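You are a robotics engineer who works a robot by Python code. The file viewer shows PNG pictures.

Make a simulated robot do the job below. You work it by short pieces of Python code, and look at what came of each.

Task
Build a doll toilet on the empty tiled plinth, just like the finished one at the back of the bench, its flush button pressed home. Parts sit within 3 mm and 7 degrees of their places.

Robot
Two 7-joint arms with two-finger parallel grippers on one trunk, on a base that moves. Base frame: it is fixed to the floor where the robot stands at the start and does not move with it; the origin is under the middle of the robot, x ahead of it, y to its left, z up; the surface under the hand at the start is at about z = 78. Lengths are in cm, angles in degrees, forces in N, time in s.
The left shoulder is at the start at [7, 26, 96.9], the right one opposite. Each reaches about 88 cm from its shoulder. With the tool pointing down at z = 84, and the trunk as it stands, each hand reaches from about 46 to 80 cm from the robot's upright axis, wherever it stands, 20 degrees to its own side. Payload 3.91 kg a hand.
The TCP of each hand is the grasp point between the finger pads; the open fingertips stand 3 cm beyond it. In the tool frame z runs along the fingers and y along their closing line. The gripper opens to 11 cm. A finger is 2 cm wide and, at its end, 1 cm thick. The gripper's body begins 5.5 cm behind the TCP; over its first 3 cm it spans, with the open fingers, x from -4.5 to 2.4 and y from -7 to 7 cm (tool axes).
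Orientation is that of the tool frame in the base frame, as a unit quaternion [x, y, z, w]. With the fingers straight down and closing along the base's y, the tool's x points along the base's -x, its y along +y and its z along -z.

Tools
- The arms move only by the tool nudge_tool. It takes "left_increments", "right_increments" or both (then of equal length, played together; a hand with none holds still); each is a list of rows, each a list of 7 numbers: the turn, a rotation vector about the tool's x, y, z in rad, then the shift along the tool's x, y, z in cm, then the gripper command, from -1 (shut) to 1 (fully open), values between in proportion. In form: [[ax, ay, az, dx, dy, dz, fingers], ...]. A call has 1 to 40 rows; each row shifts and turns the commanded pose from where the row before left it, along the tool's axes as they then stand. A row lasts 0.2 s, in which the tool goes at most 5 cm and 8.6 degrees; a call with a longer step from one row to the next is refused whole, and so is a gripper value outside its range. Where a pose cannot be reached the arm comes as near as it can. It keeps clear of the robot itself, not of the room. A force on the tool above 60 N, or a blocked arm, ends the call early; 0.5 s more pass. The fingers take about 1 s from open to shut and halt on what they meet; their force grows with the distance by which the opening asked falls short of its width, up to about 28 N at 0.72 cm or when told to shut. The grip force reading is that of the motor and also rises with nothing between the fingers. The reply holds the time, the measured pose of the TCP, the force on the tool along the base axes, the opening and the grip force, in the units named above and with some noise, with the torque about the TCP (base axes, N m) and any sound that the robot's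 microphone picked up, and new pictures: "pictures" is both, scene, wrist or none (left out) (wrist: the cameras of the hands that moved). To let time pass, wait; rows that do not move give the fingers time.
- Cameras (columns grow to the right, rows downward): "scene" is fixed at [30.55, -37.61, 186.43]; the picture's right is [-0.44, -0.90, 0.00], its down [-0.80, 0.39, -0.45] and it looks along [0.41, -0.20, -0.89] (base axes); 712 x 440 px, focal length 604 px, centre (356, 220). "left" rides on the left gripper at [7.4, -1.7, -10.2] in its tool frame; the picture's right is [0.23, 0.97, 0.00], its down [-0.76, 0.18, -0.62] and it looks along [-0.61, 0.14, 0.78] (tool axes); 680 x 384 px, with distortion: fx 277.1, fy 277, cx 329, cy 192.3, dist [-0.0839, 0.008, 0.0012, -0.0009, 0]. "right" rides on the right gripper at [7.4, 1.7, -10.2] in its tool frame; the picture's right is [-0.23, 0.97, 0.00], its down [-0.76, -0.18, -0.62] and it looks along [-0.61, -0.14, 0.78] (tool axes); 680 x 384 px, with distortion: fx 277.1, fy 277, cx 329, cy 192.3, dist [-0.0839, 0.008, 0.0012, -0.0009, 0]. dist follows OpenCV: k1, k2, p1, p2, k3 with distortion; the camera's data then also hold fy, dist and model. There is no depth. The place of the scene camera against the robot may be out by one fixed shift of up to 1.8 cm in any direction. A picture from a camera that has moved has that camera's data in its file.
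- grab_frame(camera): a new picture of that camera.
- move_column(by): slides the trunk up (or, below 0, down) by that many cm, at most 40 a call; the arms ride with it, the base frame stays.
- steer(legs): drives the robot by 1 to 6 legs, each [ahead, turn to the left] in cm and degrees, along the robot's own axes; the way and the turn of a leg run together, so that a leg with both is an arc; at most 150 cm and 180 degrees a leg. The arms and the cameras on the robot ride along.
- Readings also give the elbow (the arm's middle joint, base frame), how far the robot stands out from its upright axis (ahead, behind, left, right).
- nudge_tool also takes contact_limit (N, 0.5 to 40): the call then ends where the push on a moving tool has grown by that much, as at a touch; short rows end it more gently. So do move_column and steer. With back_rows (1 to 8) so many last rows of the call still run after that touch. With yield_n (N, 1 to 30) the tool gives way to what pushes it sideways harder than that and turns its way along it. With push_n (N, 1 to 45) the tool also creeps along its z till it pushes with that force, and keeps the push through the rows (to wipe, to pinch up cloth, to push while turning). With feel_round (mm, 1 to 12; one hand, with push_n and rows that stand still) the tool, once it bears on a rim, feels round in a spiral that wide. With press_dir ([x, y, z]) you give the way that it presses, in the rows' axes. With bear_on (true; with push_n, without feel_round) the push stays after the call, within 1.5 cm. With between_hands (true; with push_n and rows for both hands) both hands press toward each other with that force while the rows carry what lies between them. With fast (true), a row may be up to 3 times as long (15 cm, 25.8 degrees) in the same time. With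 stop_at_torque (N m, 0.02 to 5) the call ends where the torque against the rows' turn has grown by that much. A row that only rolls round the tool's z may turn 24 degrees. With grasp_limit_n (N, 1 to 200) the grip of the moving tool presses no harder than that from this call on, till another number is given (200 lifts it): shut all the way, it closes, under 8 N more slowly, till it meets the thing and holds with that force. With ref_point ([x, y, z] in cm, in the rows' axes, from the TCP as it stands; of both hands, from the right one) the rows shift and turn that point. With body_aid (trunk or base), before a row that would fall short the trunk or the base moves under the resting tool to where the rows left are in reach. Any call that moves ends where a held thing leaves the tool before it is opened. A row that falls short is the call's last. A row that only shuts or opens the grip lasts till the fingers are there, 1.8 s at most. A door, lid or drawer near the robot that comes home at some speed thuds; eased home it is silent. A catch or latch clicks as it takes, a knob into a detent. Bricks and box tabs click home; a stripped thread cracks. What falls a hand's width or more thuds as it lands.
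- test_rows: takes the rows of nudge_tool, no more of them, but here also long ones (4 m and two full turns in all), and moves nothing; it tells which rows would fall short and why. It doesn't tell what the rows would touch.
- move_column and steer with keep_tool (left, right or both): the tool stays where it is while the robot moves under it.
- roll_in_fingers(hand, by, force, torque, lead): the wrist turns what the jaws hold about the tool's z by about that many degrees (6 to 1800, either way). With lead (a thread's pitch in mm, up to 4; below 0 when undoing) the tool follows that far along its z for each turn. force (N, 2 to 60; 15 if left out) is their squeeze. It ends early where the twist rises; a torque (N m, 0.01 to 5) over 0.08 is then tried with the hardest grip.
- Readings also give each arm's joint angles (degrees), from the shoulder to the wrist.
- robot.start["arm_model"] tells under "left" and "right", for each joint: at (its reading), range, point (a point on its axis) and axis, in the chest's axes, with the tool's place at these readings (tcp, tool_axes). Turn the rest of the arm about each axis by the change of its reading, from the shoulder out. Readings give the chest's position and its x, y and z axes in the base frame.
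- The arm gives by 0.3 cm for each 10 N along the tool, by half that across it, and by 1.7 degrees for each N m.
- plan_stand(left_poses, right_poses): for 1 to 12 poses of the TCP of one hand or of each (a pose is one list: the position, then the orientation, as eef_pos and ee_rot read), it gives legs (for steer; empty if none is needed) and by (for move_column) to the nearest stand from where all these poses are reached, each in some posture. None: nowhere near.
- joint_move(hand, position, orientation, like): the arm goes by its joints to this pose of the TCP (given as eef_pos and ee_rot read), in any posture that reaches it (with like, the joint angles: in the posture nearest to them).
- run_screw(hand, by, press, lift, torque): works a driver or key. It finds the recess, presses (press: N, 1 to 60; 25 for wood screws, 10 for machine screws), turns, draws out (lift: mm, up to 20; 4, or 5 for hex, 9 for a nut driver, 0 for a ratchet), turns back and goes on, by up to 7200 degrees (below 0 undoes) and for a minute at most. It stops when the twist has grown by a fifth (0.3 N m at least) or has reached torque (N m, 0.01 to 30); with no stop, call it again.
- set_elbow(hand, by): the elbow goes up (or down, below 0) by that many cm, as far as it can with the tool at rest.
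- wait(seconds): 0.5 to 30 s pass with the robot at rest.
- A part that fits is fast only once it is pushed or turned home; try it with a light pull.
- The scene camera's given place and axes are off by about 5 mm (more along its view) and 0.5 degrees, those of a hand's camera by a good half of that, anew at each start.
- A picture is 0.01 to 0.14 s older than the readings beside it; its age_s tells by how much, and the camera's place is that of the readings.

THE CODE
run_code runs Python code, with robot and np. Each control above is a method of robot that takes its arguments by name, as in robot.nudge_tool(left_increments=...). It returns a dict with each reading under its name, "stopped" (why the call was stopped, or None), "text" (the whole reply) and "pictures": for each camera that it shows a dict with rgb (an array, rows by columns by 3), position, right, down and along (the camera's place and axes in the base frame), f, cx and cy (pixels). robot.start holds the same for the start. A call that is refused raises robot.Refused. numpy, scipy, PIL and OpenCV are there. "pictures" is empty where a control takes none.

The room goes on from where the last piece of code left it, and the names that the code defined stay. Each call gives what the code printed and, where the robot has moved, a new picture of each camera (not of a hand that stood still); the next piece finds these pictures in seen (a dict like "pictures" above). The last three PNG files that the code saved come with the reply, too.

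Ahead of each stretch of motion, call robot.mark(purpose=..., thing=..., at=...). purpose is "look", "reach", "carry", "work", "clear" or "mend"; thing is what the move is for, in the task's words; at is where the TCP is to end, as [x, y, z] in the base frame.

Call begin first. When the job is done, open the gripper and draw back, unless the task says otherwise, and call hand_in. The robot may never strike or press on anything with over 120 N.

Request:
begin()

```text
The code runs in /workdir/runs/start0.
clock: 0.0
left_eef_pos: [38.35, -5.27, 113.03]
left_ee_rot: [0.0, 1.0, 0.0, -0.001]
left_contact_force: [-0.1, -0.7, -0.4]
left_moment: [0.0, 0.0, 0.01]
left_grip_width: 10.99
left_finger_force: 0.0
left_joint angles: [165.9, -12.3, -124.7, 76.8, -45.3, 83.3, -169.1]
left_elbow: [17.6, 15.18, 131.83]
right_eef_pos: [39.95, -49.17, 105.72]
right_ee_rot: [0.0, 1.0, -0.001, 0.002]
right_contact_force: [0.8, -0.9, 0.2]
right_moment: [0.02, 0.0, 0.0]
right_grip_width: 11.0
right_finger_force: 0.2
right_joint angles: [-8.8, 146.7, 13.0, 92.6, -83.5, 55.5, 107.6]
right_elbow: [14.91, -46.03, 127.9]
trunk travel left (down, up): [-47.9, 46.1]
robot x, y, heading: [0.27, -0.23, 0.0]
stands out: [44.8, 28.4, 32.8, 56.1]
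chest position: [0.04, -0.01, 96.86]
chest axes: [[1.0, 0.0, -0.0001], [0.0, 1.0, 0.0002], [0.0001, -0.0002, 1.0]]
at 0 s; pictures: scene, right, left
```

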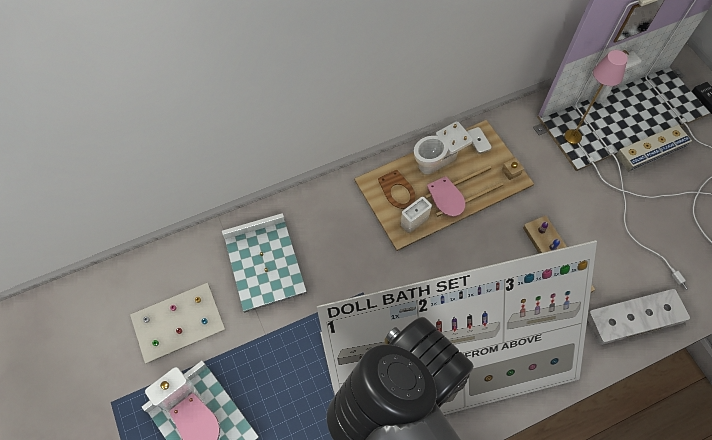

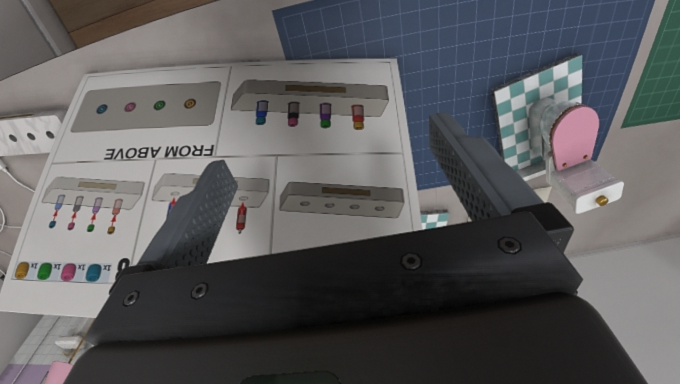

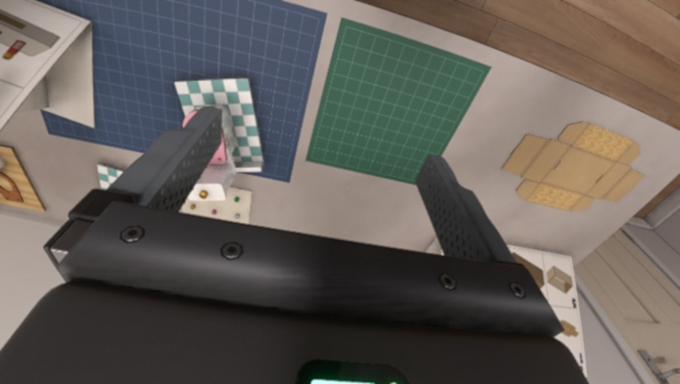

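```python
from PIL import Image
import cv2, json
print(robot.start.keys())
for k,v in robot.start['pictures'].items():
    print(k,{a:(b if a!='rgb' else b.shape) for a,b in v.items()})
print(robot.start['arm_model'])
def crop(p,box,s,name):
    im=Image.fromarray(p['rgb']).crop(box)
    im=im.resize((im.width*s,im.height*s),Image.LANCZOS); im.save(name)
P=robot.start['pictures']
crop(P['scene'],(345,105,545,255),6,'a.png')
crop(P['scene'],(115,200,325,440),5,'b.png')
crop(P['right'],(470,40,650,230),6,'c.png')
```

```text
dict_keys(['stopped', 'text', 'clock', 'left_eef_pos', 'left_ee_rot', 'left_contact_force', 'left_moment', 'left_grip_width', 'left_finger_force', 'left_joint angles', 'left_elbow', 'right_eef_pos', 'right_ee_rot', 'right_contact_force', 'right_moment', 'right_grip_width', 'right_finger_force', 'right_joint angles', 'right_elbow', 'trunk travel left (down, up)', 'robot x, y, heading', 'stands out', 'chest position', 'chest axes', 'pictures', 'arm_model'])
scene {'position': array([ 30.55, -37.61, 186.43]), 'right': array([-0.4374, -0.8993,  0.    ]), 'down': array([-0.8023,  0.3902, -0.4516]), 'along': array([ 0.4061, -0.1975, -0.8922]), 'f': 604.4, 'cx': 356.0, 'cy': 220.0, 'age_s': 0.057, 'rgb': (440, 712, 3)}
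right {'position': array([ 32.89, -47.36, 115.86]), 'right': array([ 2.277e-01,  9.737e-01, -5.000e-04]), 'down': array([ 0.7618, -0.1779,  0.6228]), 'along': array([ 0.6064, -0.1422, -0.7823]), 'f': 277.1, 'cx': 329.0, 'cy': 192.3, 'fy': 277.0, 'dist': array([-0.0839,  0.008 ,  0.0012, -0.0009,  0.    ]), 'model': 'radial', 'age_s': 0.033, 'rgb': (384, 680, 3)}
left {'position': array([ 30.89,  -7.06, 123.21]), 'right': array([-2.268e-01,  9.739e-01,  9.000e-04]), 'down': array([0.7616, 0.1768, 0.6234]), 'along': array([ 0.607 ,  0.142 , -0.7819]), 'f': 277.1, 'cx': 329.0, 'cy': 192.3, 'fy': 277.0, 'dist': array([-0.0839,  0.008 ,  0.0012, -0.0009,  0.    ]), 'model': 'radial', 'age_s': 0.049, 'rgb': (384, 680, 3)}
{'left': {'at': [165.87, -12.25, -124.72, 76.78, -45.34, 83.29, -169.07], 'range': [[-66.0, 170.0], [-23.0, 147.0], [-147.0, 147.0], [2.0, 144.0], [-84.0, 84.0], [-115.0, 115.0], [-172.0, 172.0]], 'point': [[6.99, 18.8, 0.0], [6.99, 26.04, 0.0], [9.7, 23.63, 10.76], [17.59, 15.52, 34.91], [30.73, -3.82, 36.06], [38.29, -5.27, 35.15], [38.29, -5.27, 29.65]], 'axis': [[0.0, -1.0, 0.0002], [-0.9698, 0.0001, 0.2439], [-0.2384, 0.212, -0.9477], [0.8266, 0.5566, -0.0834], [-0.1155, 0.0227, -0.993], [0.1892, 0.9819, 0.0005], [0.0008, -0.0006, 1.0]], 'slides': [False, False, False, False, False, False, False], 'tcp': [38.28, -5.26, 16.15], 'tool_axes': [[-1.0, -0.0005, 0.0008], [-0.0005, 1.0, 0.0006], [-0.0008, 0.0006, -1.0]]}, 'right': {'at': [-8.79, 146.68, 12.97, 92.55, -83.54, 55.46, 107.6], 'range': [[-66.0, 170.0], [-23.0, 147.0], [-147.0, 147.0], [2.0, 144.0], [-84.0, 84.0], [-115.0, 115.0], [-172.0, 172.0]], 'point': [[6.99, -18.76, 0.01], [6.99, -25.99, 0.01], [8.44, -32.23, 9.39], [14.86, -46.19, 31.18], [38.02, -42.95, 32.26], [39.95, -49.04, 27.87], [39.95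, -49.04, 22.37]], 'axis': [[0.0, -1.0, 0.0002], [-0.9883, 0.0, 0.1526], [0.1275, -0.5492, 0.8259], [-0.1401, 0.8144, 0.5631], [0.1712, -0.5403, 0.8239], [0.9533, 0.3021, 0.0001], [0.0002, -0.0003, -1.0]], 'slides': [False, False, False, False, False, False, False], 'tcp': [39.96, -49.05, 8.87], 'tool_axes': [[-1.0, 0.0002, -0.0002], [0.0002, 1.0, -0.0003], [0.0002, -0.0003, -1.0]]}}
at 0 s; pictures: a.png, b.png, c.png
```

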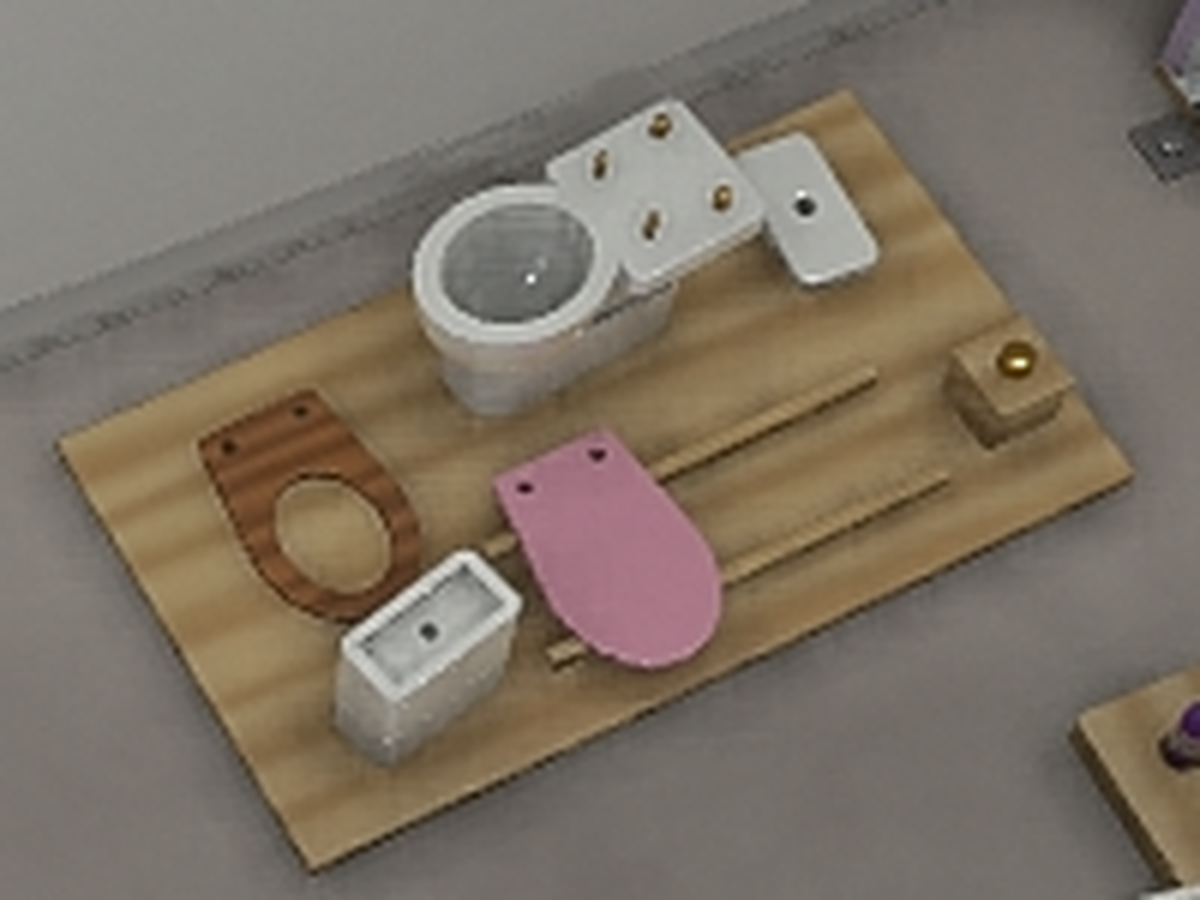

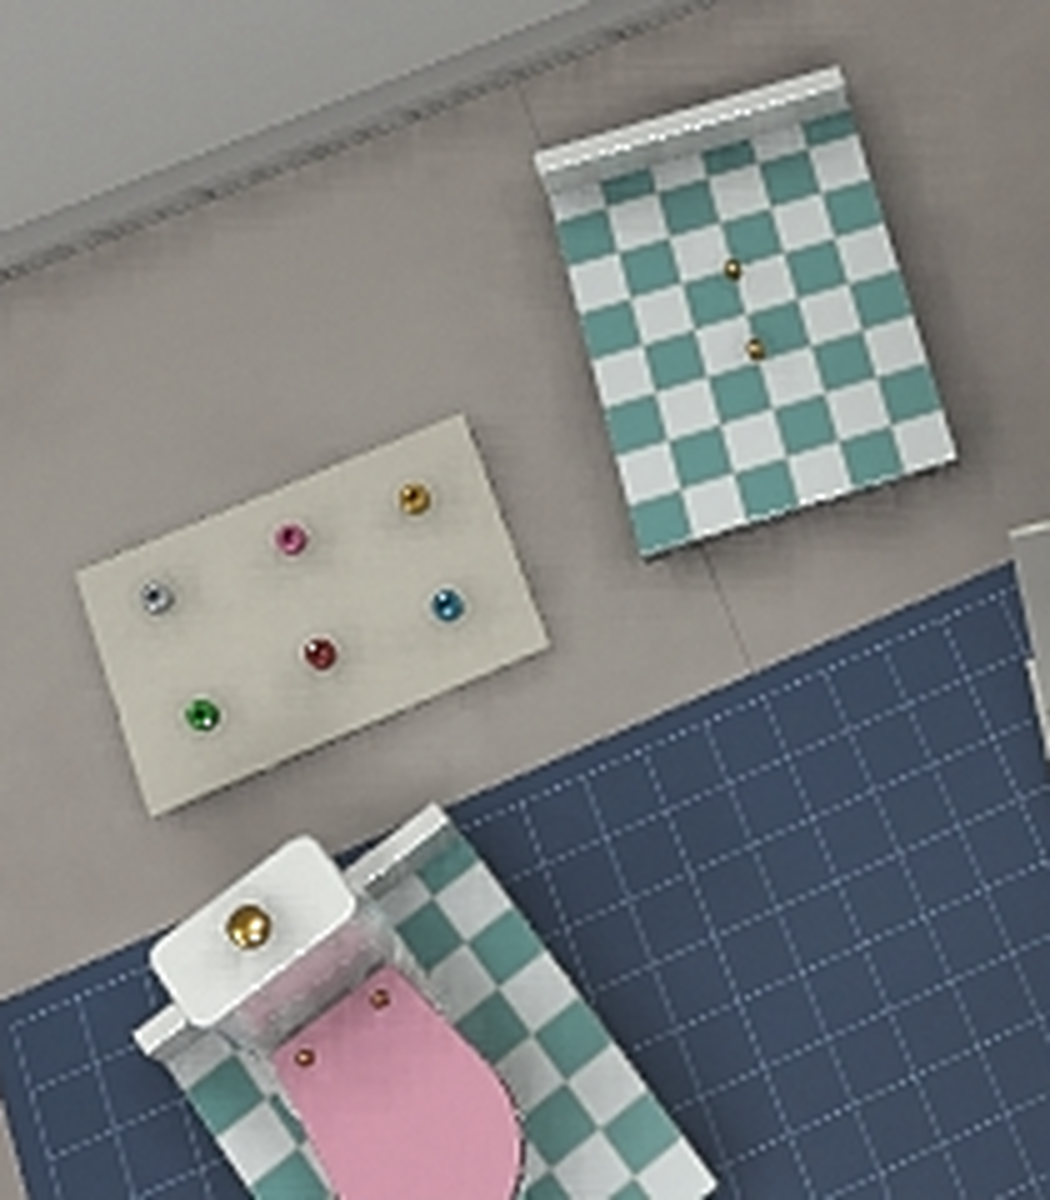

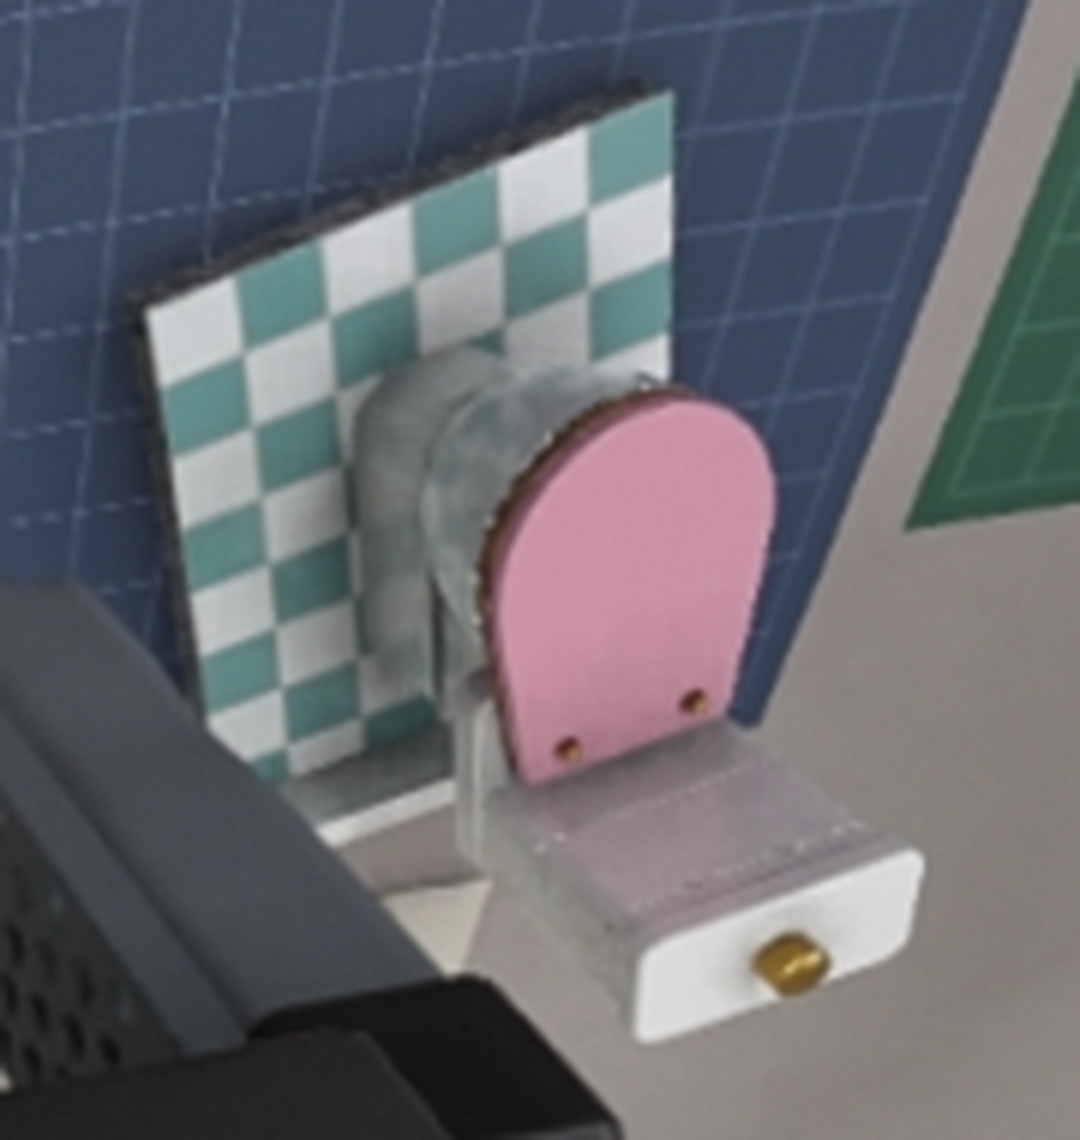

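```python
from scipy.spatial.transform import Rotation as Rot
def ray(p,u,v):
    if 'dist' in p:
        K=np.array([[p['f'],0,p['cx']],[0,p['fy'],p['cy']],[0,0,1.]])
        xy=cv2.undistortPointsIter(np.array([[[u,v]]],float),K,np.array(p['dist']),None,None,(cv2.TERM_CRITERIA_COUNT|cv2.TERM_CRITERIA_EPS,50,1e-9))[0,0]
    else: xy=np.array([(u-p['cx'])/p['f'],(v-p['cy'])/p['f']])
    d=np.array(p['right'])*xy[0]+np.array(p['down'])*xy[1]+np.array(p['along'])
    return np.array(p['position']),d/np.linalg.norm(d)
def onz(p,u,v,z):
    o,d=ray(p,u,v); return o+d*(z-o[2])/d[2]
def proj(p,X):
    X=np.atleast_2d(X)-np.array(p['position'])
    x=X@np.array(p['right']);y=X@np.array(p['down']);z=X@np.array(p['along'])
    x=x/z;y=y/z
    if 'dist' in p:
        k1,k2,p1,p2,k3=p['dist'];r2=x*x+y*y;f=1+k1*r2+k2*r2*r2+k3*r2**3
        x,y=x*f+2*p1*x*y+p2*(r2+2*x*x),y*f+p1*(r2+2*y*y)+2*p2*x*y
    return np.c_[p['cx']+p['f']*x,p['cy']+p.get('fy',p['f'])*y]
def tri(obs):
    A=np.zeros((3,3));b=np.zeros(3)
    for p,u,v in obs:
        o,d=ray(p,u,v);M=np.eye(3)-np.outer(d,d);A+=M;b+=M@o
    X=np.linalg.solve(A,b)
    return X,[np.round(proj(p,X)[0]-[u,v],1) for p,u,v in obs]
np.set_printoptions(precision=2,suppress=True,linewidth=160)
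S0=P['scene'];R0=P['right'];L0=P['left']
def ca(x,y): return (345+x/6-.5,105+y/6-.5)
def cb(x,y): return (115+x/5-.5,200+y/5-.5)
def cc(x,y): return (470+x/6-.5,40+y/6-.5)
print('model button',tri([(S0,*cb(248,925)),(R0,*cc(797,968)),(L0,204,194)]))
print('model pin r',tri([(S0,*cb(380,998)),(R0,*cc(570,750))]))
print('model pin l',tri([(S0,*cb(305,1057)),(R0,*cc(697,702))]))
print('model plinth corner',tri([(S0,*cb(716,1185)),(R0,*cc(146,312)),(L0,175,82)]))
for n,uv in dict(tray1=ca(55,445),tray2=ca(848,90),tray3=ca(1132,470),tray4=ca(312,868),pl1=cb(643,555),pl2=cb(957,458),pin1=cb(733,268),pin2=cb(755,348),seat=ca(320,520),lid=ca(620,560),cist=ca(390,720),clid=ca(805,207),btn=ca(1015,360),sign1=(318,306),sign2=(596,241),sign3=(580,379)).items():
    print(n,onz(S0,*uv,78.5))
print('sign top l',tri([(S0,318,306),(R0,419,213)]))
print('sign bot r',tri([(S0,580,379),(R0,82,73)]))
print('sign top r',tri([(S0,596,241),(R0,1,312)]))
crop(S0,(300,200,712,440),3,'a.png')
crop(L0,(0,0,340,260),4,'b.png')
```

```text
model button (array([ 60.41, -19.33,  91.86]), [array([-0.1,  3.9]), array([-3.8,  0.1]), array([-0.1,  3.5])])
model pin r (array([ 58.21, -21.42,  86.8 ]), [array([-0.7,  2.4]), array([-2.1,  2.3])])
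model pin l (array([ 57.5 , -18.7 ,  86.82]), [array([-0.6,  2.5]), array([-2. ,  2.4])])
model plinth corner (array([ 49.47, -28.31,  78.73]), [array([-0.4,  3.4]), array([-2.3, -0.1]), array([-0.4,  3.3])])
tray1 [ 88.52 -65.27  78.5 ]
tray2 [ 89.4  -97.78  78.5 ]
tray3 [ 71.41 -98.18  78.5 ]
tray4 [ 70.47 -65.82  78.5 ]
pl1 [ 71.89 -34.36  78.5 ]
pl2 [ 70.28 -46.41  78.5 ]
pin1 [ 81.26 -41.72  78.5 ]
pin2 [ 77.77 -41.23  78.5 ]
seat [ 81.88 -72.12  78.5 ]
lid [ 76.04 -80.56  78.5 ]
cist [ 74.11 -70.66  78.5 ]
clid [ 85.68 -93.71  78.5 ]
btn [ 76.94 -96.97  78.5 ]
sign1 [ 66.6  -47.25  78.5 ]
sign2 [  54.87 -101.93   78.5 ]
sign3 [ 34.07 -83.32  78.5 ]
sign top l (array([ 61.74, -43.74,  88.92]), [array([-10.7,  13.6]), array([-17. ,  12.2])])
sign bot r (array([ 33.94, -84.12,  76.59]), [array([0.6, 1. ]), array([0.8, 1.3])])
sign top r (array([ 49.38, -86.51, 104.14]), [array([-1.9, -1.2]), array([-3.3, -1.3])])
at 0 s; pictures: a.png, b.png
```

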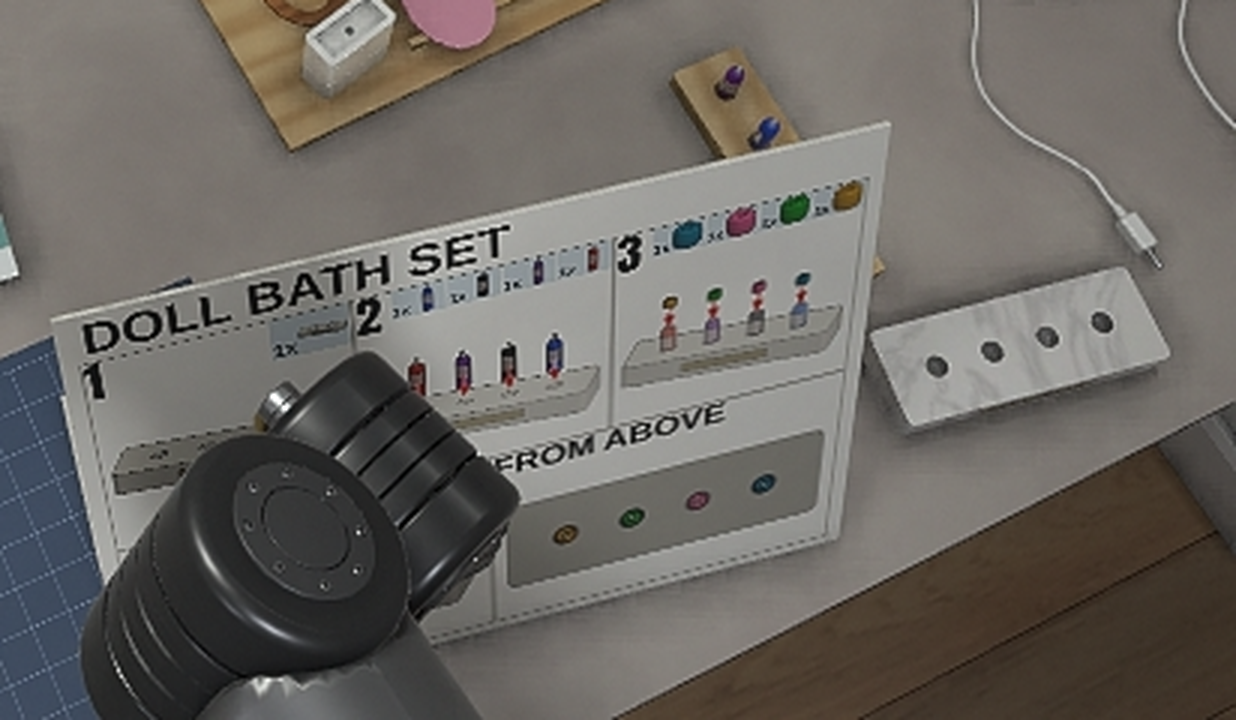

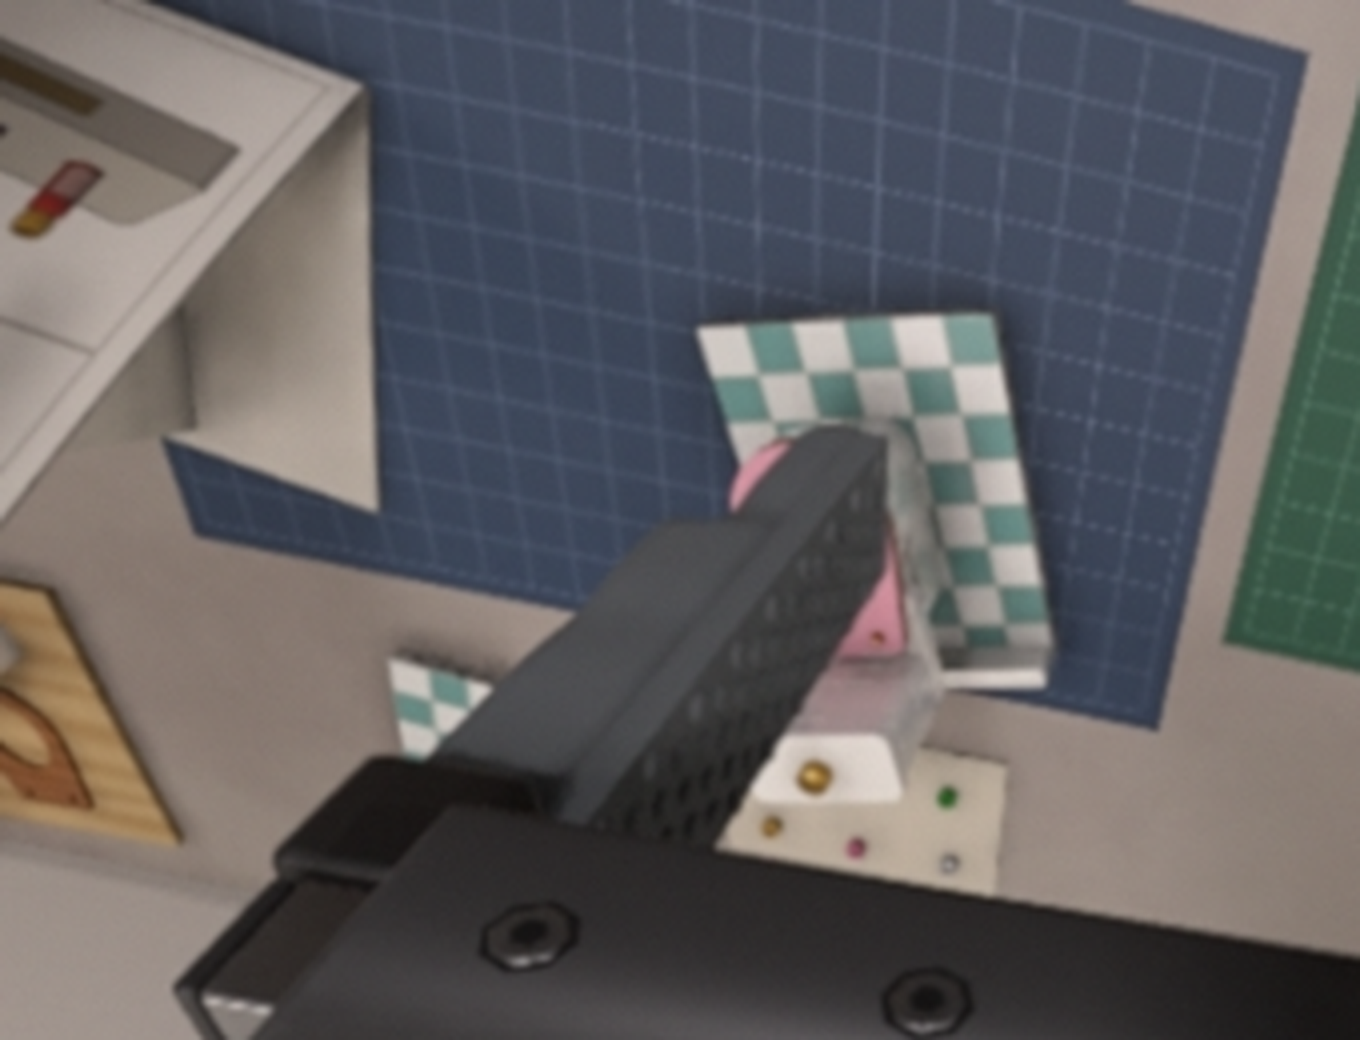

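```python
for uv in [(503,439),(600,392),(711,337)]: print('edge S',onz(S0,*uv,78))
for uv in [(75,50),(130,26),(200,2)]: print('edge R',onz(R0,*uv,78))
for uv in [(400,13),(500,48),(600,91),(678,128)]: print('edge L',onz(L0,*uv,78))
for uv in [(0,300),(200,218),(520,98)]: print('back S',onz(S0,*uv,78))
print('sign TL',onz(S0,318,306,104), 'TR',onz(S0,596,241,104))
print('sign BL',onz(L0,91,22,78), onz(R0,397,59,78),'foot',onz(L0,95,128,78),onz(L0,42,109,78))
def qdown(yaw,tilt=0):
    # yaw about base z from default; tilt: fingers lean toward tool -x (ahead for yaw 0)
    return (Rot.from_euler('z',yaw,degrees=True)*Rot.from_euler('y',-tilt,degrees=True)*Rot.from_quat([0,1,0,0])).as_quat()
def pose(p,yaw,tilt=0): return list(map(float,p))+list(map(float,qdown(yaw,tilt)))
for pl in [[pose([78,-41,84],0)],[pose([83,-80,84],0)],[pose([78,-41,84],0),pose([83,-80,84],90)],[pose([78,-41,84],0),pose([85,-93,81],0)]]:
    print('R',robot.plan_stand(right_poses=pl))
    print('L',robot.plan_stand(left_poses=pl))
import inspect
print([m for m in dir(robot) if not m.startswith('_')])
```

```text
edge S [ 31.48 -65.83  78.  ]
edge S [ 30.68 -85.36  78.  ]
edge S [  29.87 -109.58   78.  ]
edge R [ 30.88 -81.61  78.  ]
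edge R [ 30.73 -72.33  78.  ]
edge R [ 30.91 -62.46  78.  ]
edge L [32.    3.59 78.  ]
edge L [32.29 20.37 78.  ]
edge L [32.99 42.33 78.  ]
edge L [33.61 66.2  78.  ]
back S [94.05  6.11 78.  ]
back S [ 94.05 -33.55  78.  ]
back S [  91.38 -108.04   78.  ]
sign TL [ 58.08 -44.97 104.  ] TR [ 49.12 -86.73 104.  ]
sign BL [ 42.15 -40.97  78.  ] [ 42.85 -40.71  78.  ] foot [ 60.84 -44.75  78.  ] [ 58.74 -54.45  78.  ]
R {'stopped': None, 'text': 'legs: [[22.5, 0.0]]\nby: 10.0', 'legs': [[22.5, 0.0]], 'by': 10.0, 'pictures': {}}
L {'stopped': None, 'text': 'legs: [[0.0, -53.1], [37.5, 0.0], [0.0, 38.1]]\nby: 10.0', 'legs': [[0.0, -53.1], [37.5, 0.0], [0.0, 38.1]], 'by': 10.0, 'pictures': {}}
R {'stopped': None, 'text': 'legs: [[0.0, -53.1], [37.5, 0.0], [0.0, 68.1]]\nby: 10.0', 'legs': [[0.0, -53.1], [37.5, 0.0], [0.0, 68.1]], 'by': 10.0, 'pictures': {}}
L {'stopped': None, 'text': 'legs: [[0.0, -73.3], [78.3, 0.0], [0.0, 58.3]]\nby: 10.0', 'legs': [[0.0, -73.3], [78.3, 0.0], [0.0, 58.3]], 'by': 10.0, 'pictures': {}}
R {'stopped': None, 'text': 'legs: [[0.0, -59.0], [43.73, 0.0], [0.0, 59.0]]\nby: 10.0', 'legs': [[0.0, -59.0], [43.73, 0.0], [0.0, 59.0]], 'by': 10.0, 'pictures': {}}
L {'stopped': None, 'text': 'legs: [[0.0, -73.3], [78.3, 0.0], [0.0, 58.3]]\nby: 10.0', 'legs': [[0.0, -73.3], [78.3, 0.0], [0.0, 58.3]], 'by': 10.0, 'pictures': {}}
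R {'stopped': None, 'text': 'legs: [[0.0, -63.4], [50.31, 0.0], [0.0, 78.4]]\nby: 10.0', 'legs': [[0.0, -63.4], [50.31, 0.0], [0.0, 78.4]], 'by': 10.0, 'pictures': {}}
L {'stopped': None, 'text': 'legs: [[0.0, -77.5], [69.15, 0.0], [0.0, 17.5]]\nby: 10.0', 'legs': [[0.0, -77.5], [69.15, 0.0], [0.0, 17.5]], 'by': 10.0, 'pictures': {}}
['Refused', 'start']
at 0 s; pictures: scene
```

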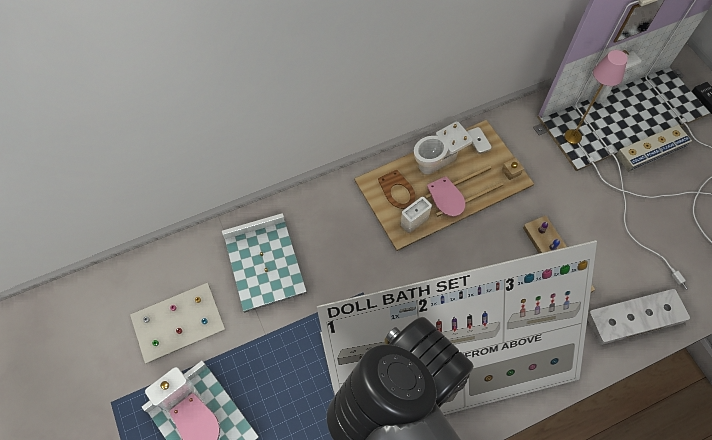

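```python
def stand(r):
    if r.get('legs') is None: return r['text']
    x,y,h=0.27,-0.23,0
    for a,t in r['legs']:
        x+=a*np.cos(np.radians(h));y+=a*np.sin(np.radians(h));h+=t
    return (round(x,1),round(y,1),round(h,1),r['by'])
for p in [[60,-41,84],[70,-41,84],[78,-41,84],[86,-41,84],[92,-41,84],[100,-41,84],[86,-94,81]]:
    print(p,stand(robot.plan_stand(right_poses=[pose(p,0)])))
pl=[pose([78,-41,84],-7),pose([81,-41,95],-7),pose([82,-80,84],-90),pose([85,-93,81],90),pose([82,-72,81],0),pose([76,-96,83],0)]
print(stand(robot.plan_stand(right_poses=pl)))
print(robot.start['text'])
```

```text
[60, -41, 84] (0.3, -0.2, 0, 0.0)
[70, -41, 84] (np.float64(15.3), np.float64(-0.2), 0.0, 0.0)
[78, -41, 84] (np.float64(22.8), np.float64(-0.2), 0.0, 10.0)
[86, -41, 84] (np.float64(22.8), np.float64(-0.2), 15.0, 10.0)
[92, -41, 84] (np.float64(22.8), np.float64(-0.2), 30.0, 10.0)
[100, -41, 84] (np.float64(22.8), np.float64(-15.2), 60.0, 10.0)
[86, -94, 81] (np.float64(22.8), np.float64(-52.7), 15.0, 10.0)
(np.float64(22.8), np.float64(-45.2), 15.0, 10.0)
clock: 0.0
left_eef_pos: [38.35, -5.27, 113.03]
left_ee_rot: [0.0, 1.0, 0.0, -0.001]
left_contact_force: [-0.1, -0.7, -0.4]
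left_moment: [0.0, 0.0, 0.01]
left_grip_width: 10.99
left_finger_force: 0.0
left_joint angles: [165.9, -12.3, -124.7, 76.8, -45.3, 83.3, -169.1]
left_elbow: [17.6, 15.18, 131.83]
right_eef_pos: [39.95, -49.17, 105.72]
right_ee_rot: [0.0, 1.0, -0.001, 0.002]
right_contact_force: [0.8, -0.9, 0.2]
right_moment: [0.02, 0.0, 0.0]
right_grip_width: 11.0
right_finger_force: 0.2
right_joint angles: [-8.8, 146.7, 13.0, 92.6, -83.5, 55.5, 107.6]
right_elbow: [14.91, -46.03, 127.9]
trunk travel left (down, up): [-47.9, 46.1]
robot x, y, heading: [0.27, -0.23, 0.0]
stands out: [44.8, 28.4, 32.8, 56.1]
chest position: [0.04, -0.01, 96.86]
chest axes: [[1.0, 0.0, -0.0001], [0.0, 1.0, 0.0002], [0.0001, -0.0002, 1.0]]
at 0 s; pictures: scene
```

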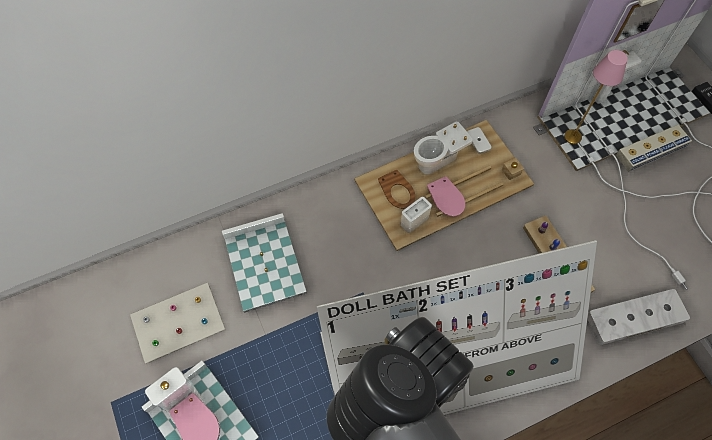

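```python
from scipy.optimize import least_squares
AM=robot.start['arm_model']
def fk(hand,q):
    m=AM[hand];R=np.eye(3);t=np.zeros(3);pts=[]
    for i in range(7):
        a=np.array(m['axis'][i]);a=a/np.linalg.norm(a);p=np.array(m['point'][i])
        pts.append(R@p+t)
        Ri=Rot.from_rotvec(a*np.radians(q[i]-m['at'][i])).as_matrix()
        t=R@(p-Ri@p)+t;R=R@Ri
    return R@np.array(m['tcp'])+t,R@np.array(m['tool_axes']).T,np.array(pts)
def chest(st):
    return np.array([st[0],st[1],96.86+st[3]]),Rot.from_euler('z',st[2],degrees=True).as_matrix()
def ik(hand,st,p,quat,q0,w=0.002):
    c,C=chest(st);pl=C.T@(np.array(p)-c);Rl=C.T@Rot.from_quat(quat).as_matrix()
    rg=np.array(AM[hand]['range'])
    def f(q):
        x,R,_=fk(hand,q)
        return np.r_[x-pl,30*Rot.from_matrix(R@Rl.T).as_rotvec(),w*(q-q0)]
    s=least_squares(f,np.clip(q0,rg[:,0]+.1,rg[:,1]-.1),bounds=(rg[:,0],rg[:,1]))
    x,R,pts=fk(hand,s.x)
    return s.x,np.linalg.norm(s.fun[:6]),pts@C.T+c
qR=np.array(AM['right']['at'])
targets=[('bowlup',[83,-79,100],-90),('bowl',[83,-79,85],-90),('plinth',[78,-41,85],-8),('seat',[82,-72,81.5],0),('pl2',[76,-41,89],-8),('lid',[76,-80,82],0),('cist',[73,-70,84],12),('pl3',[82,-42,92],-8),('clid',[85,-93,82],-90),('clid+',[85,-93,82],90),('btn',[75,-95,84],0),('pl4',[82,-42,96],-8)]
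for st in [(18,-45,15,20),(18,-48,25,18),(20,-45,15,15)]:
    print(st);q=qR.copy()
    for n,p,yaw in targets:
        q2,e,pts=ik('right',st,p,qdown(yaw),q)
        print('  ',n,np.round(q2),round(e,2),'elbow',pts[3].round(0))
        if e<.2 and n!='clid+':q=q2
print(onz(S0,700,355,0),onz(S0,690,350,0),onz(S0,711,390,0))
print('dollhouse',onz(S0,541,115,78),onz(S0,578,168,78))
```

```text
(18, -45, 15, 20)
   bowlup [-66. 147.  21.  36. -84.  64. 172.] 11.59 elbow [ 66. -79. 127.]
   bowl [-66. 135.  37.  50. -84.  45. 172.] 19.23 elbow [ 64. -86. 126.]
   plinth [-66. 147.  48. 104. -43.  12. 172.] 16.82 elbow [ 66. -78. 128.]
   seat [-66. 147.  16.  92. -28.  17. 161.] 1.49 elbow [ 66. -80. 127.]
   pl2 [-66. 147.  54. 103. -50.  15. 172.] 15.44 elbow [ 66. -78. 129.]
   lid [-65. 129.  24.  99. -43.   9. 148.] 0.0 elbow [ 62. -90. 125.]
   cist [-64. 138.  29. 111. -44.   4. 154.] 0.0 elbow [ 64. -84. 127.]
   pl3 [-66. 147.  57.  98. -54.  17. 172.] 14.03 elbow [ 66. -78. 129.]
   clid [-66. 117.  40.  56. -71.  30. 172.] 14.85 elbow [ 58. -95. 122.]
   clid+ [-66. 137.  -4.  72. -14.  33.  55.] 1.85 elbow [ 64. -86. 125.]
   btn [-53. 118.  10.  88. -44.  18. 126.] 0.0 elbow [ 56. -96. 125.]
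   pl4 [-66. 147.  63.  96. -61.  18. 172.] 13.01 elbow [ 66. -78. 129.]
(18, -48, 25, 18)
   bowlup [-66. 147.  -7.  34. -84.  88. 172.] 12.09 elbow [ 71. -75. 125.]
   bowl [-66. 124.  36.  48. -84.  44. 172.] 17.18 elbow [ 68. -87. 122.]
   plinth [-66. 147.  48.  96. -52.  20. 172.] 13.25 elbow [ 71. -72. 126.]
   seat [-63. 129.  25.  98. -45.  11. 158.] 0.0 elbow [ 69. -84. 124.]
   pl2 [-66. 147.  55.  95. -60.  22. 172.] 12.37 elbow [ 71. -72. 127.]
   lid [-50. 115.  16. 109. -51.   4. 150.] 0.0 elbow [ 63. -93. 123.]
   cist [-55. 127.  24. 121. -49.   0. 158.] 0.0 elbow [ 67. -87. 126.]
   pl3 [-66. 147.  58.  90. -64.  22. 172.] 9.31 elbow [ 71. -72. 127.]
   clid [ 77.  63. -86.  33. -84.   5. 172.] 4.21 elbow [ 66. -90. 111.]
   clid+ [-56. 128. -15.  79. -14.  31.  56.] 0.0 elbow [ 67. -87. 125.]
   btn [-24. 116. -26.  99. -35.  16. 132.] 0.0 elbow [ 58. -96. 128.]
   pl4 [-66. 147.  65.  88. -71.  22. 172.] 8.15 elbow [ 71. -72. 127.]
(20, -45, 15, 15)
   bowlup [-62. 147.  16.  38. -84.  69. 172.] 11.95 elbow [ 67. -80. 124.]
   bowl [-66. 139.  32.  46. -84.  52. 172.] 16.45 elbow [ 67. -84. 121.]
   plinth [-66. 147.  56. 103. -52.  16. 172.] 15.13 elbow [ 68. -78. 124.]
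   seat [-64. 139.  31.  96. -47.  16. 156.] 0.0 elbow [ 67. -84. 122.]
   pl2 [-66. 147.  62. 102. -59.  19. 172.] 14.27 elbow [ 68. -78. 124.]
   lid [-55. 126.  23. 107. -50.   9. 149.] 0.0 elbow [ 61. -92. 123.]
   cist [-56. 136.  30. 118. -49.   6. 157.] 0.0 elbow [ 64. -86. 126.]
   pl3 [-66. 147.  66.  97. -63.  19. 172.] 12.59 elbow [ 68. -78. 124.]
   clid [-66. 121.  42.  51. -79.  32. 172.] 11.3 elbow [ 61. -93. 118.]
   clid+ [-59. 139.  -9.  76. -14.  36.  55.] 0.0 elbow [ 65. -86. 123.]
   btn [-38. 115.   5.  94. -53.  17. 125.] 0.0 elbow [ 54. -98. 123.]
   pl4 [-66. 147.  72.  96. -70.  20. 172.] 11.94 elbow [ 68. -78. 125.]
[  26.41 -154.41   -0.  ] [  29.01 -152.66    0.  ] [  16.56 -150.28    0.  ]
dollhouse [  85.39 -109.64   78.  ] [  70.51 -108.94   78.  ]
at 0 s; pictures: none, as the robot has not moved
```

```python
import time
def rodr(a,th):
    K=np.array([[0,-a[2],a[1]],[a[2],0,-a[0]],[-a[1],a[0],0]]);return np.eye(3)+np.sin(th)*K+(1-np.cos(th))*K@K
MM={h:dict(ax=[np.array(a)/np.linalg.norm(a) for a in AM[h]['axis']],pt=np.array(AM[h]['point']),at=np.array(AM[h]['at']),tcp=np.array(AM[h]['tcp']),T=np.array(AM[h]['tool_axes']).T,rg=np.array(AM[h]['range'])) for h in AM}
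def fkj(hand,q):
    m=MM[hand];R=np.eye(3);t=np.zeros(3);pts=np.zeros((7,3));axs=np.zeros((7,3))
    for i in range(7):
        p=m['pt'][i];pts[i]=R@p+t;axs[i]=R@m['ax'][i]
        Ri=rodr(m['ax'][i],np.radians(q[i]-m['at'][i]));t=R@(p-Ri@p)+t;R=R@Ri
    x=R@m['tcp']+t
    J=np.r_[np.cross(axs,x-pts).T,30*axs.T]
    return x,R@m['T'],pts,J
def ik2(hand,st,p,quat,q0,it=60):
    c,C=chest(st);pl=C.T@(np.array(p)-c);Rl=C.T@Rot.from_quat(quat).as_matrix();rg=MM[hand]['rg'];q=np.array(q0,float)
    for k in range(it):
        x,R,pts,J=fkj(hand,q)
        e=np.r_[pl-x,30*cv2.Rodrigues(Rl@R.T)[0].ravel()]
        if np.linalg.norm(e)<0.03:break
        free=np.ones(7)
        for _ in range(3):
            Jf=J*free
            dq=np.degrees(Jf.T@np.linalg.solve(Jf@Jf.T+1.0*np.eye(6),e))
            bad=((q<=rg[:,0])&(dq<0))|((q>=rg[:,1])&(dq>0))
            if not bad.any():break
            free[bad]=0
        m=np.abs(dq).max()
        if m>20:dq*=20/m
        q=np.clip(q+dq,rg[:,0],rg[:,1])
    return q,np.linalg.norm(e),pts@C.T+c
rng=np.random.default_rng(0)
def allik(hand,st,p,quat,n=40):
    rg=MM[hand]['rg'];out=[]
    for i in range(n):
        q,e,pts=ik2(hand,st,p,quat,rng.uniform(rg[:,0],rg[:,1]))
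        if e<.1: out.append((q,pts[3],min((q-rg[:,0]).min(),(rg[:,1]-q).min())))
    out.sort(key=lambda o:-o[1][2]);return out
t0=time.time()
st=(18,-45,15,20)
for n,p,yaw in targets:
    o=allik('right',st,p,qdown(yaw));print(n,len(o))
    for q,el,mg in o[:4]+o[-1:]: print('     ',q.round(),el.round(),round(mg))
print(time.time()-t0)
```

```text
bowlup 12
      [132.  12. 147.  91.  22.  40. -91.] [ 62. -70. 139.] 0
      [132.  12. 147.  91.  23.  40. -91.] [ 62. -70. 139.] 0
      [131.  11. 145.  91.  25.  40. -90.] [ 62. -69. 139.] 2
      [ -43.  147.    5.   90.  -36.   38. -119.] [ 60. -82. 138.] 0
      [ 118.   51. -122.   80.  -84.   19. -140.] [ 61. -89. 128.] 0
bowl 15
      [ -62.  147.    4.   87.  -20.   26. -112.] [ 65. -80. 129.] 0
      [ -62.  147.    4.   87.  -20.   26. -112.] [ 65. -80. 129.] 0
      [ -62.  147.    4.   87.  -20.   26. -113.] [ 65. -80. 129.] 0
      [ -62.  146.    6.   87.  -23.   26. -114.] [ 65. -81. 129.] 1
      [ 86.  -1.  95.  75.  84.  -2. -59.] [ 69. -61. 114.] 0
plinth 8
      [ 109.   -1. -147.   82.  -35.   26. -161.] [ 66. -57. 127.] 0
      [ 109.   -1. -147.   82.  -35.   26. -161.] [ 66. -57. 127.] 0
      [ 109.   -0. -145.   82.  -37.   25. -162.] [ 66. -57. 127.] 2
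      [ 103.    5. -132.   79.  -52.   20. -171.] [ 68. -59. 124.] 1
      [ 86.  11. -94.  70. -84.  -2. 172.] [ 69. -62. 114.] 0
seat 8
      [ 107.    2.  146.   88.   34.   18. -167.] [ 68. -62. 125.] 1
      [ 101.   43. -133.   85.  -55.   11.  147.] [ 66. -84. 121.] 14
      [  96.   46. -122.   84.  -63.    7.  143.] [ 65. -85. 118.] 21
      [  85.   48. -100.   80.  -76.   -1.  137.] [ 65. -87. 114.] 8
      [  82.  -11.   93.   78.   84.   -7. -142.] [ 67. -55. 111.] 0
pl2 2
      [ 104.    9. -120.   84.  -64.   16. -172.] [ 68. -62. 124.] 0
      [ 103.    9. -119.   84.  -65.   16. -172.] [ 68. -62. 124.] 0
      [ 103.    9. -119.   84.  -65.   16. -172.] [ 68. -62. 124.] 0
lid 14
      [-60. 147.  -5. 101. -11.  14. 161.] [ 65. -81. 130.] 0
      [-63. 131.  20. 100. -39.  10. 149.] [ 62. -89. 126.] 3
      [-66. 128.  27.  99. -45.   8. 147.] [ 62. -90. 124.] 0
      [-66. 128.  28.  99. -46.   8. 147.] [ 61. -90. 124.] 0
      [ 73.  63. -81.  93. -84.  -8. 134.] [ 58. -95. 112.] 0
cist 10
      [-60. 147.  15. 112. -29.   6. 158.] [ 65. -80. 131.] 0
      [-60. 147.  15. 112. -29.   6. 158.] [ 65. -80. 131.] 0
      [-60. 147.  15. 112. -29.   6. 158.] [ 65. -80. 131.] 0
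      [-60. 147.  15. 112. -29.   6. 158.] [ 65. -80. 131.] 0
      [ 83.  55. -93. 108. -83.  -6. 145.] [ 62. -90. 114.] 1
pl3 11
      [ 114.    0. -147.   76.  -38.   36. -167.] [ 65. -58. 130.] 0
      [ 114.    0. -147.   76.  -38.   36. -167.] [ 65. -58. 130.] 0
      [ 114.    1. -146.   76.  -39.   36. -168.] [ 65. -58. 130.] 1
      [ 114.    1. -145.   75.  -41.   35. -169.] [ 66. -58. 130.] 2
      [  96.    9. -101.   62.  -84.   10.  165.] [ 69. -61. 120.] 0
clid 12
      [ 102.   52. -147.   59.  -50.   29. -151.] [ 63. -90. 119.] 0
      [ 100.   53. -141.   57.  -54.   27. -154.] [ 63. -90. 119.] 6
      [ 90.  24. 117.  51.  68.  17. -63.] [ 68. -77. 116.] 16
      [ 87.  24. 110.  47.  74.  11. -58.] [ 68. -77. 114.] 10
      [  38.   27.   32.   66.   -4. -112.   68.] [ 58. -80.  92.] 3
clid+ 22
      [104.  30. 147.  64.  32.  35.  88.] [ 67. -80. 122.] 0
      [ 101.   52. -145.   58.  -51.   29.   28.] [ 63. -90. 119.] 2
      [ 101.   52. -145.   58.  -52.   28.   28.] [ 63. -90. 119.] 2
      [  97.   54. -135.   56.  -58.   25.   22.] [ 62. -90. 118.] 12
      [  38.   27.   30.   67.    2. -112. -116.] [ 58. -81.  92.] 3
btn 19
      [119.  35. 147.  91.  16.  23. 156.] [ 64. -83. 129.] 0
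      [-61. 146. -35.  90.  18.  23. 157.] [ 64. -83. 129.] 1
      [-62. 147. -35.  90.  19.  23. 158.] [ 64. -83. 129.] 0
      [110.  26. 132.  89.  39.  19. 168.] [ 67. -78. 126.] 4
      [ 70.  75. -76.  79. -84.  -4. 108.] [  52. -100.  113.] 0
pl4 8
      [ 117.    2. -143.   75.  -45.   38. -171.] [ 65. -59. 132.] 1
      [ 117.    2. -141.   75.  -47.   38. -172.] [ 65. -59. 132.] 0
      [ 117.    2. -141.   75.  -47.   38. -172.] [ 65. -59. 132.] 0
      [ 102.    9. -105.   63.  -83.   17.  167.] [ 68. -61. 124.] 1
      [ 102.    9. -105.   63.  -84.   16.  167.] [ 68. -61. 124.] 0
4.568052768707275
at 0 s; pictures: none, as the robot has not moved
```

```python
def step(hand,c,C,p,Rw,q,its=6,gain=6):
    pl=C.T@(p-c);Rl=C.T@Rw;rg=MM[hand]['rg']
    for k in range(its):
        x,R,pts,J=fkj(hand,q)
        e=np.r_[pl-x,30*cv2.Rodrigues(Rl@R.T)[0].ravel()]
        Jp=J.T@np.linalg.inv(J@J.T+0.5*np.eye(6))
        g=np.exp(-(q-rg[:,0])/12)-np.exp(-(rg[:,1]-q)/12)
        n=np.linalg.svd(J)[2][-1]
        dq=np.degrees(Jp@e)+(n*np.clip(gain*3*(n@g),-3,3) if k<its-2 else 0)
        q=np.clip(q+dq,rg[:,0],rg[:,1])
    x,R,pts,J=fkj(hand,q)
    e=np.r_[pl-x,30*cv2.Rodrigues(Rl@R.T)[0].ravel()]
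    return q,np.linalg.norm(e),pts@C.T+c
way=[('pl0',[76,-41,95],-8),('bowlup',[83,-79,98],-90),('bowl',[83,-79,86],-90),('u',[83,-79,98],-90),('plu',[78,-41,98],-8),('plinth',[78,-41,86],-8),('plu',[78,-41,98],-8),('seat',[81,-72,81.5],0),('pl2',[76,-41,89],-8),('lid',[75,-80,82],0),('cist',[73,-70,84],12),('pl3',[82,-42,92],-8),('clid',[85,-93,82],-90),('pl4',[82,-42,96],-8),('btn',[75,-95,84],-30)]
def sim(hand,st,verbose=False,q=None,way=way):
    c,C=chest(st);rg=MM[hand]['rg']
    if q is None:q=MM[hand]['at'].copy()
    x,R,_,_=fkj(hand,q);p0=C@x+c;y0=np.degrees(np.arctan2(-(C@R)[1,0],-(C@R)[0,0]))
    mm=99;me=0;mz=999
    for i,(n,p,yaw) in enumerate(way):
        p=np.array(p,float);N=int(max(np.linalg.norm(p-p0)/5,abs(yaw-y0)/9,1))+1
        for s in np.linspace(0,1,N+1)[1:]:
            q,e,pts=step(hand,c,C,p0+(p-p0)*s,Rot.from_quat(qdown(y0+(yaw-y0)*s)).as_matrix(),q)
            me=max(me,e)
        mg=min((q-rg[:,0]).min(),(rg[:,1]-q).min());mm=min(mm,mg);mz=min(mz,pts[3][2])
        if verbose:print('   ',n,q.round(),round(e,2),pts[3].round())
        p0=p;y0=yaw
    return round(mm,1),round(me,2),round(mz)
def stand_for(hand,sh,h,by):
    o=Rot.from_euler('z',h,degrees=True).apply([7,-26 if hand=='right' else 26,0]);return (round(sh[0]-o[0],1),round(sh[1]-o[1],1),h,by)
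t0=time.time()
for h in [30,45,60,75,90,100]:
    for sh in [(35,-62),(35,-70)]:
        st=stand_for('right',sh,h,20);print('R',st,sim('right',st))
for h in [0,-15,-40,-70]:
    for sh in [(33,-62),(33,-70)]:
        st=stand_for('left',sh,h,20);print('L',st,sim('left',st))
print(time.time()-t0)
```

```text
R (np.float64(15.9), np.float64(-43.0), 30, 20) (np.float64(0.0), np.float64(25.53), 119)
R (np.float64(15.9), np.float64(-51.0), 30, 20) (np.float64(0.0), np.float64(32.49), 113)
R (np.float64(11.7), np.float64(-48.6), 45, 20) (np.float64(0.0), np.float64(47.64), 111)
R (np.float64(11.7), np.float64(-56.6), 45, 20) (np.float64(0.0), np.float64(34.13), 111)
R (np.float64(9.0), np.float64(-55.1), 60, 20) (np.float64(0.0), np.float64(75.92), 115)
R (np.float64(9.0), np.float64(-63.1), 60, 20) (np.float64(0.0), np.float64(105.41), 126)
R (np.float64(8.1), np.float64(-62.0), 75, 20) (np.float64(0.0), np.float64(25.46), 112)
R (np.float64(8.1), np.float64(-70.0), 75, 20) (np.float64(0.0), np.float64(111.44), 118)
R (np.float64(9.0), np.float64(-69.0), 90, 20) (np.float64(0.0), np.float64(25.46), 111)
R (np.float64(9.0), np.float64(-77.0), 90, 20) (np.float64(0.0), np.float64(33.09), 109)
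R (np.float64(10.6), np.float64(-73.4), 100, 20) (np.float64(0.0), np.float64(27.98), 111)
R (np.float64(10.6), np.float64(-81.4), 100, 20) (np.float64(0.0), np.float64(33.12), 109)
L (np.float64(26.0), np.float64(-88.0), 0, 20) (np.float64(0.0), np.float64(44.53), 126)
L (np.float64(26.0), np.float64(-96.0), 0, 20) (np.float64(0.0), np.float64(46.29), 126)
L (np.float64(19.5), np.float64(-85.3), -15, 20) (np.float64(0.0), np.float64(49.13), 124)
L (np.float64(19.5), np.float64(-93.3), -15, 20) (np.float64(0.0), np.float64(123.07), 104)
L (np.float64(10.9), np.float64(-77.4), -40, 20) (np.float64(0.0), np.float64(110.72), 111)
L (np.float64(10.9), np.float64(-85.4), -40, 20) (np.float64(0.0), np.float64(76.96), 125)
L (np.float64(6.2), np.float64(-64.3), -70, 20) (np.float64(0.0), np.float64(78.39), 111)
L (np.float64(6.2), np.float64(-72.3), -70, 20) (np.float64(0.0), np.float64(55.5), 111)
3.4561519622802734
at 0 s; pictures: none, as the robot has not moved
```

```python
def best(hand,st,way,n=24):
    o=allik(hand,st,way[0][1],qdown(way[0][2]),n);res=[];seenq=[]
    for q,el,mg in o:
        if any(np.abs(q-s).max()<45 for s in seenq):continue
        seenq.append(q);res.append((sim(hand,st,q=q.copy(),way=way),q.round()))
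    res.sort(key=lambda r:(r[0][1]>.3,-r[0][0],r[0][1]))
    return res[0] if res else None
np.set_printoptions(legacy='1.25')
t0=time.time()
for h in [30,45,60,75,90,105]:
    for sh in [(35,-62),(35,-70)]:
        st=stand_for('right',sh,h,20);print('R',st,best('right',st,way))
for h in [-15,-40,-70]:
    for sh in [(33,-62),(33,-70)]:
        st=stand_for('left',sh,h,20);print('L',st,best('left',st,way))
print(time.time()-t0)
```

```text
R (15.9, -43.0, 30, 20) ((0.0, 9.07, 115), array([ 126.,  -18.,  147.,  106.,   40.,   23., -132.]))
R (15.9, -51.0, 30, 20) ((0.0, 21.05, 116), array([ 117.,   19., -131.,   93.,  -57.,   23., -161.]))
R (11.7, -48.6, 45, 20) ((0.0, 9.1, 115), array([ 128.,   -2.,  145.,  106.,   31.,   24., -135.]))
R (11.7, -56.6, 45, 20) ((0.0, 4.11, 118), array([ 108.,  -20.,  113.,   90.,   73.,   17., -107.]))
R (9.0, -55.1, 60, 20) ((0.0, 9.06, 115), array([ 121.,    4.,  125.,  105.,   47.,   21., -130.]))
R (9.0, -63.1, 60, 20) ((0.0, 4.08, 118), array([ 101.,   -6.,   99.,   88.,   83.,   11., -104.]))
R (8.1, -62.0, 75, 20) ((0.0, 9.16, 115), array([ 119.,   16.,  113.,  105.,   53.,   20., -128.]))
R (8.1, -70.0, 75, 20) ((0.0, 4.16, 118), array([ 121.,   14.,  123.,   95.,   46.,   26., -117.]))
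R (9.0, -69.0, 90, 20) ((0.0, 9.3, 112), array([ 139.,   33.,  116.,  107.,   26.,   25., -136.]))
R (9.0, -77.0, 90, 20) ((0.0, 4.19, 115), array([ 150.,   44.,  145.,   97.,  -14.,   32., -143.]))
R (11.7, -75.5, 105, 20) ((0.0, 10.23, 109), array([  -7.,  133.,  -71.,  107.,   -7.,   26., -147.]))
R (11.7, -83.5, 105, 20) ((0.0, 4.52, 112), array([ 114.,   38.,   95.,   91.,   70.,   18., -108.]))
L (19.5, -85.3, -15, 20) ((0.0, 6.97, 116), array([ 128.,   71., -133.,   96.,  -82.,   11.,  118.]))
L (19.5, -93.3, -15, 20) ((0.0, 17.35, 120), array([132.,  29., 133.,  93.,  22.,  33., 148.]))
L (10.9, -77.4, -40, 20) ((0.0, 18.34, 124), array([ -1., 124., -45., 102., -40.,  25., 132.]))
L (10.9, -85.4, -40, 20) ((0.0, 10.47, 123), array([-11., 128., -61.,  93., -14.,  34., 132.]))
L (6.2, -64.3, -70, 20) ((0.0, 8.58, 111), array([   2.,  132., -100.,  103.,    7.,   28.,  148.]))
L (6.2, -72.3, -70, 20) ((0.0, 5.64, 111), array([  15.,  130., -113.,   94.,    4.,   34.,  140.]))
12.799129009246826
at 0 s; pictures: none, as the robot has not moved
```

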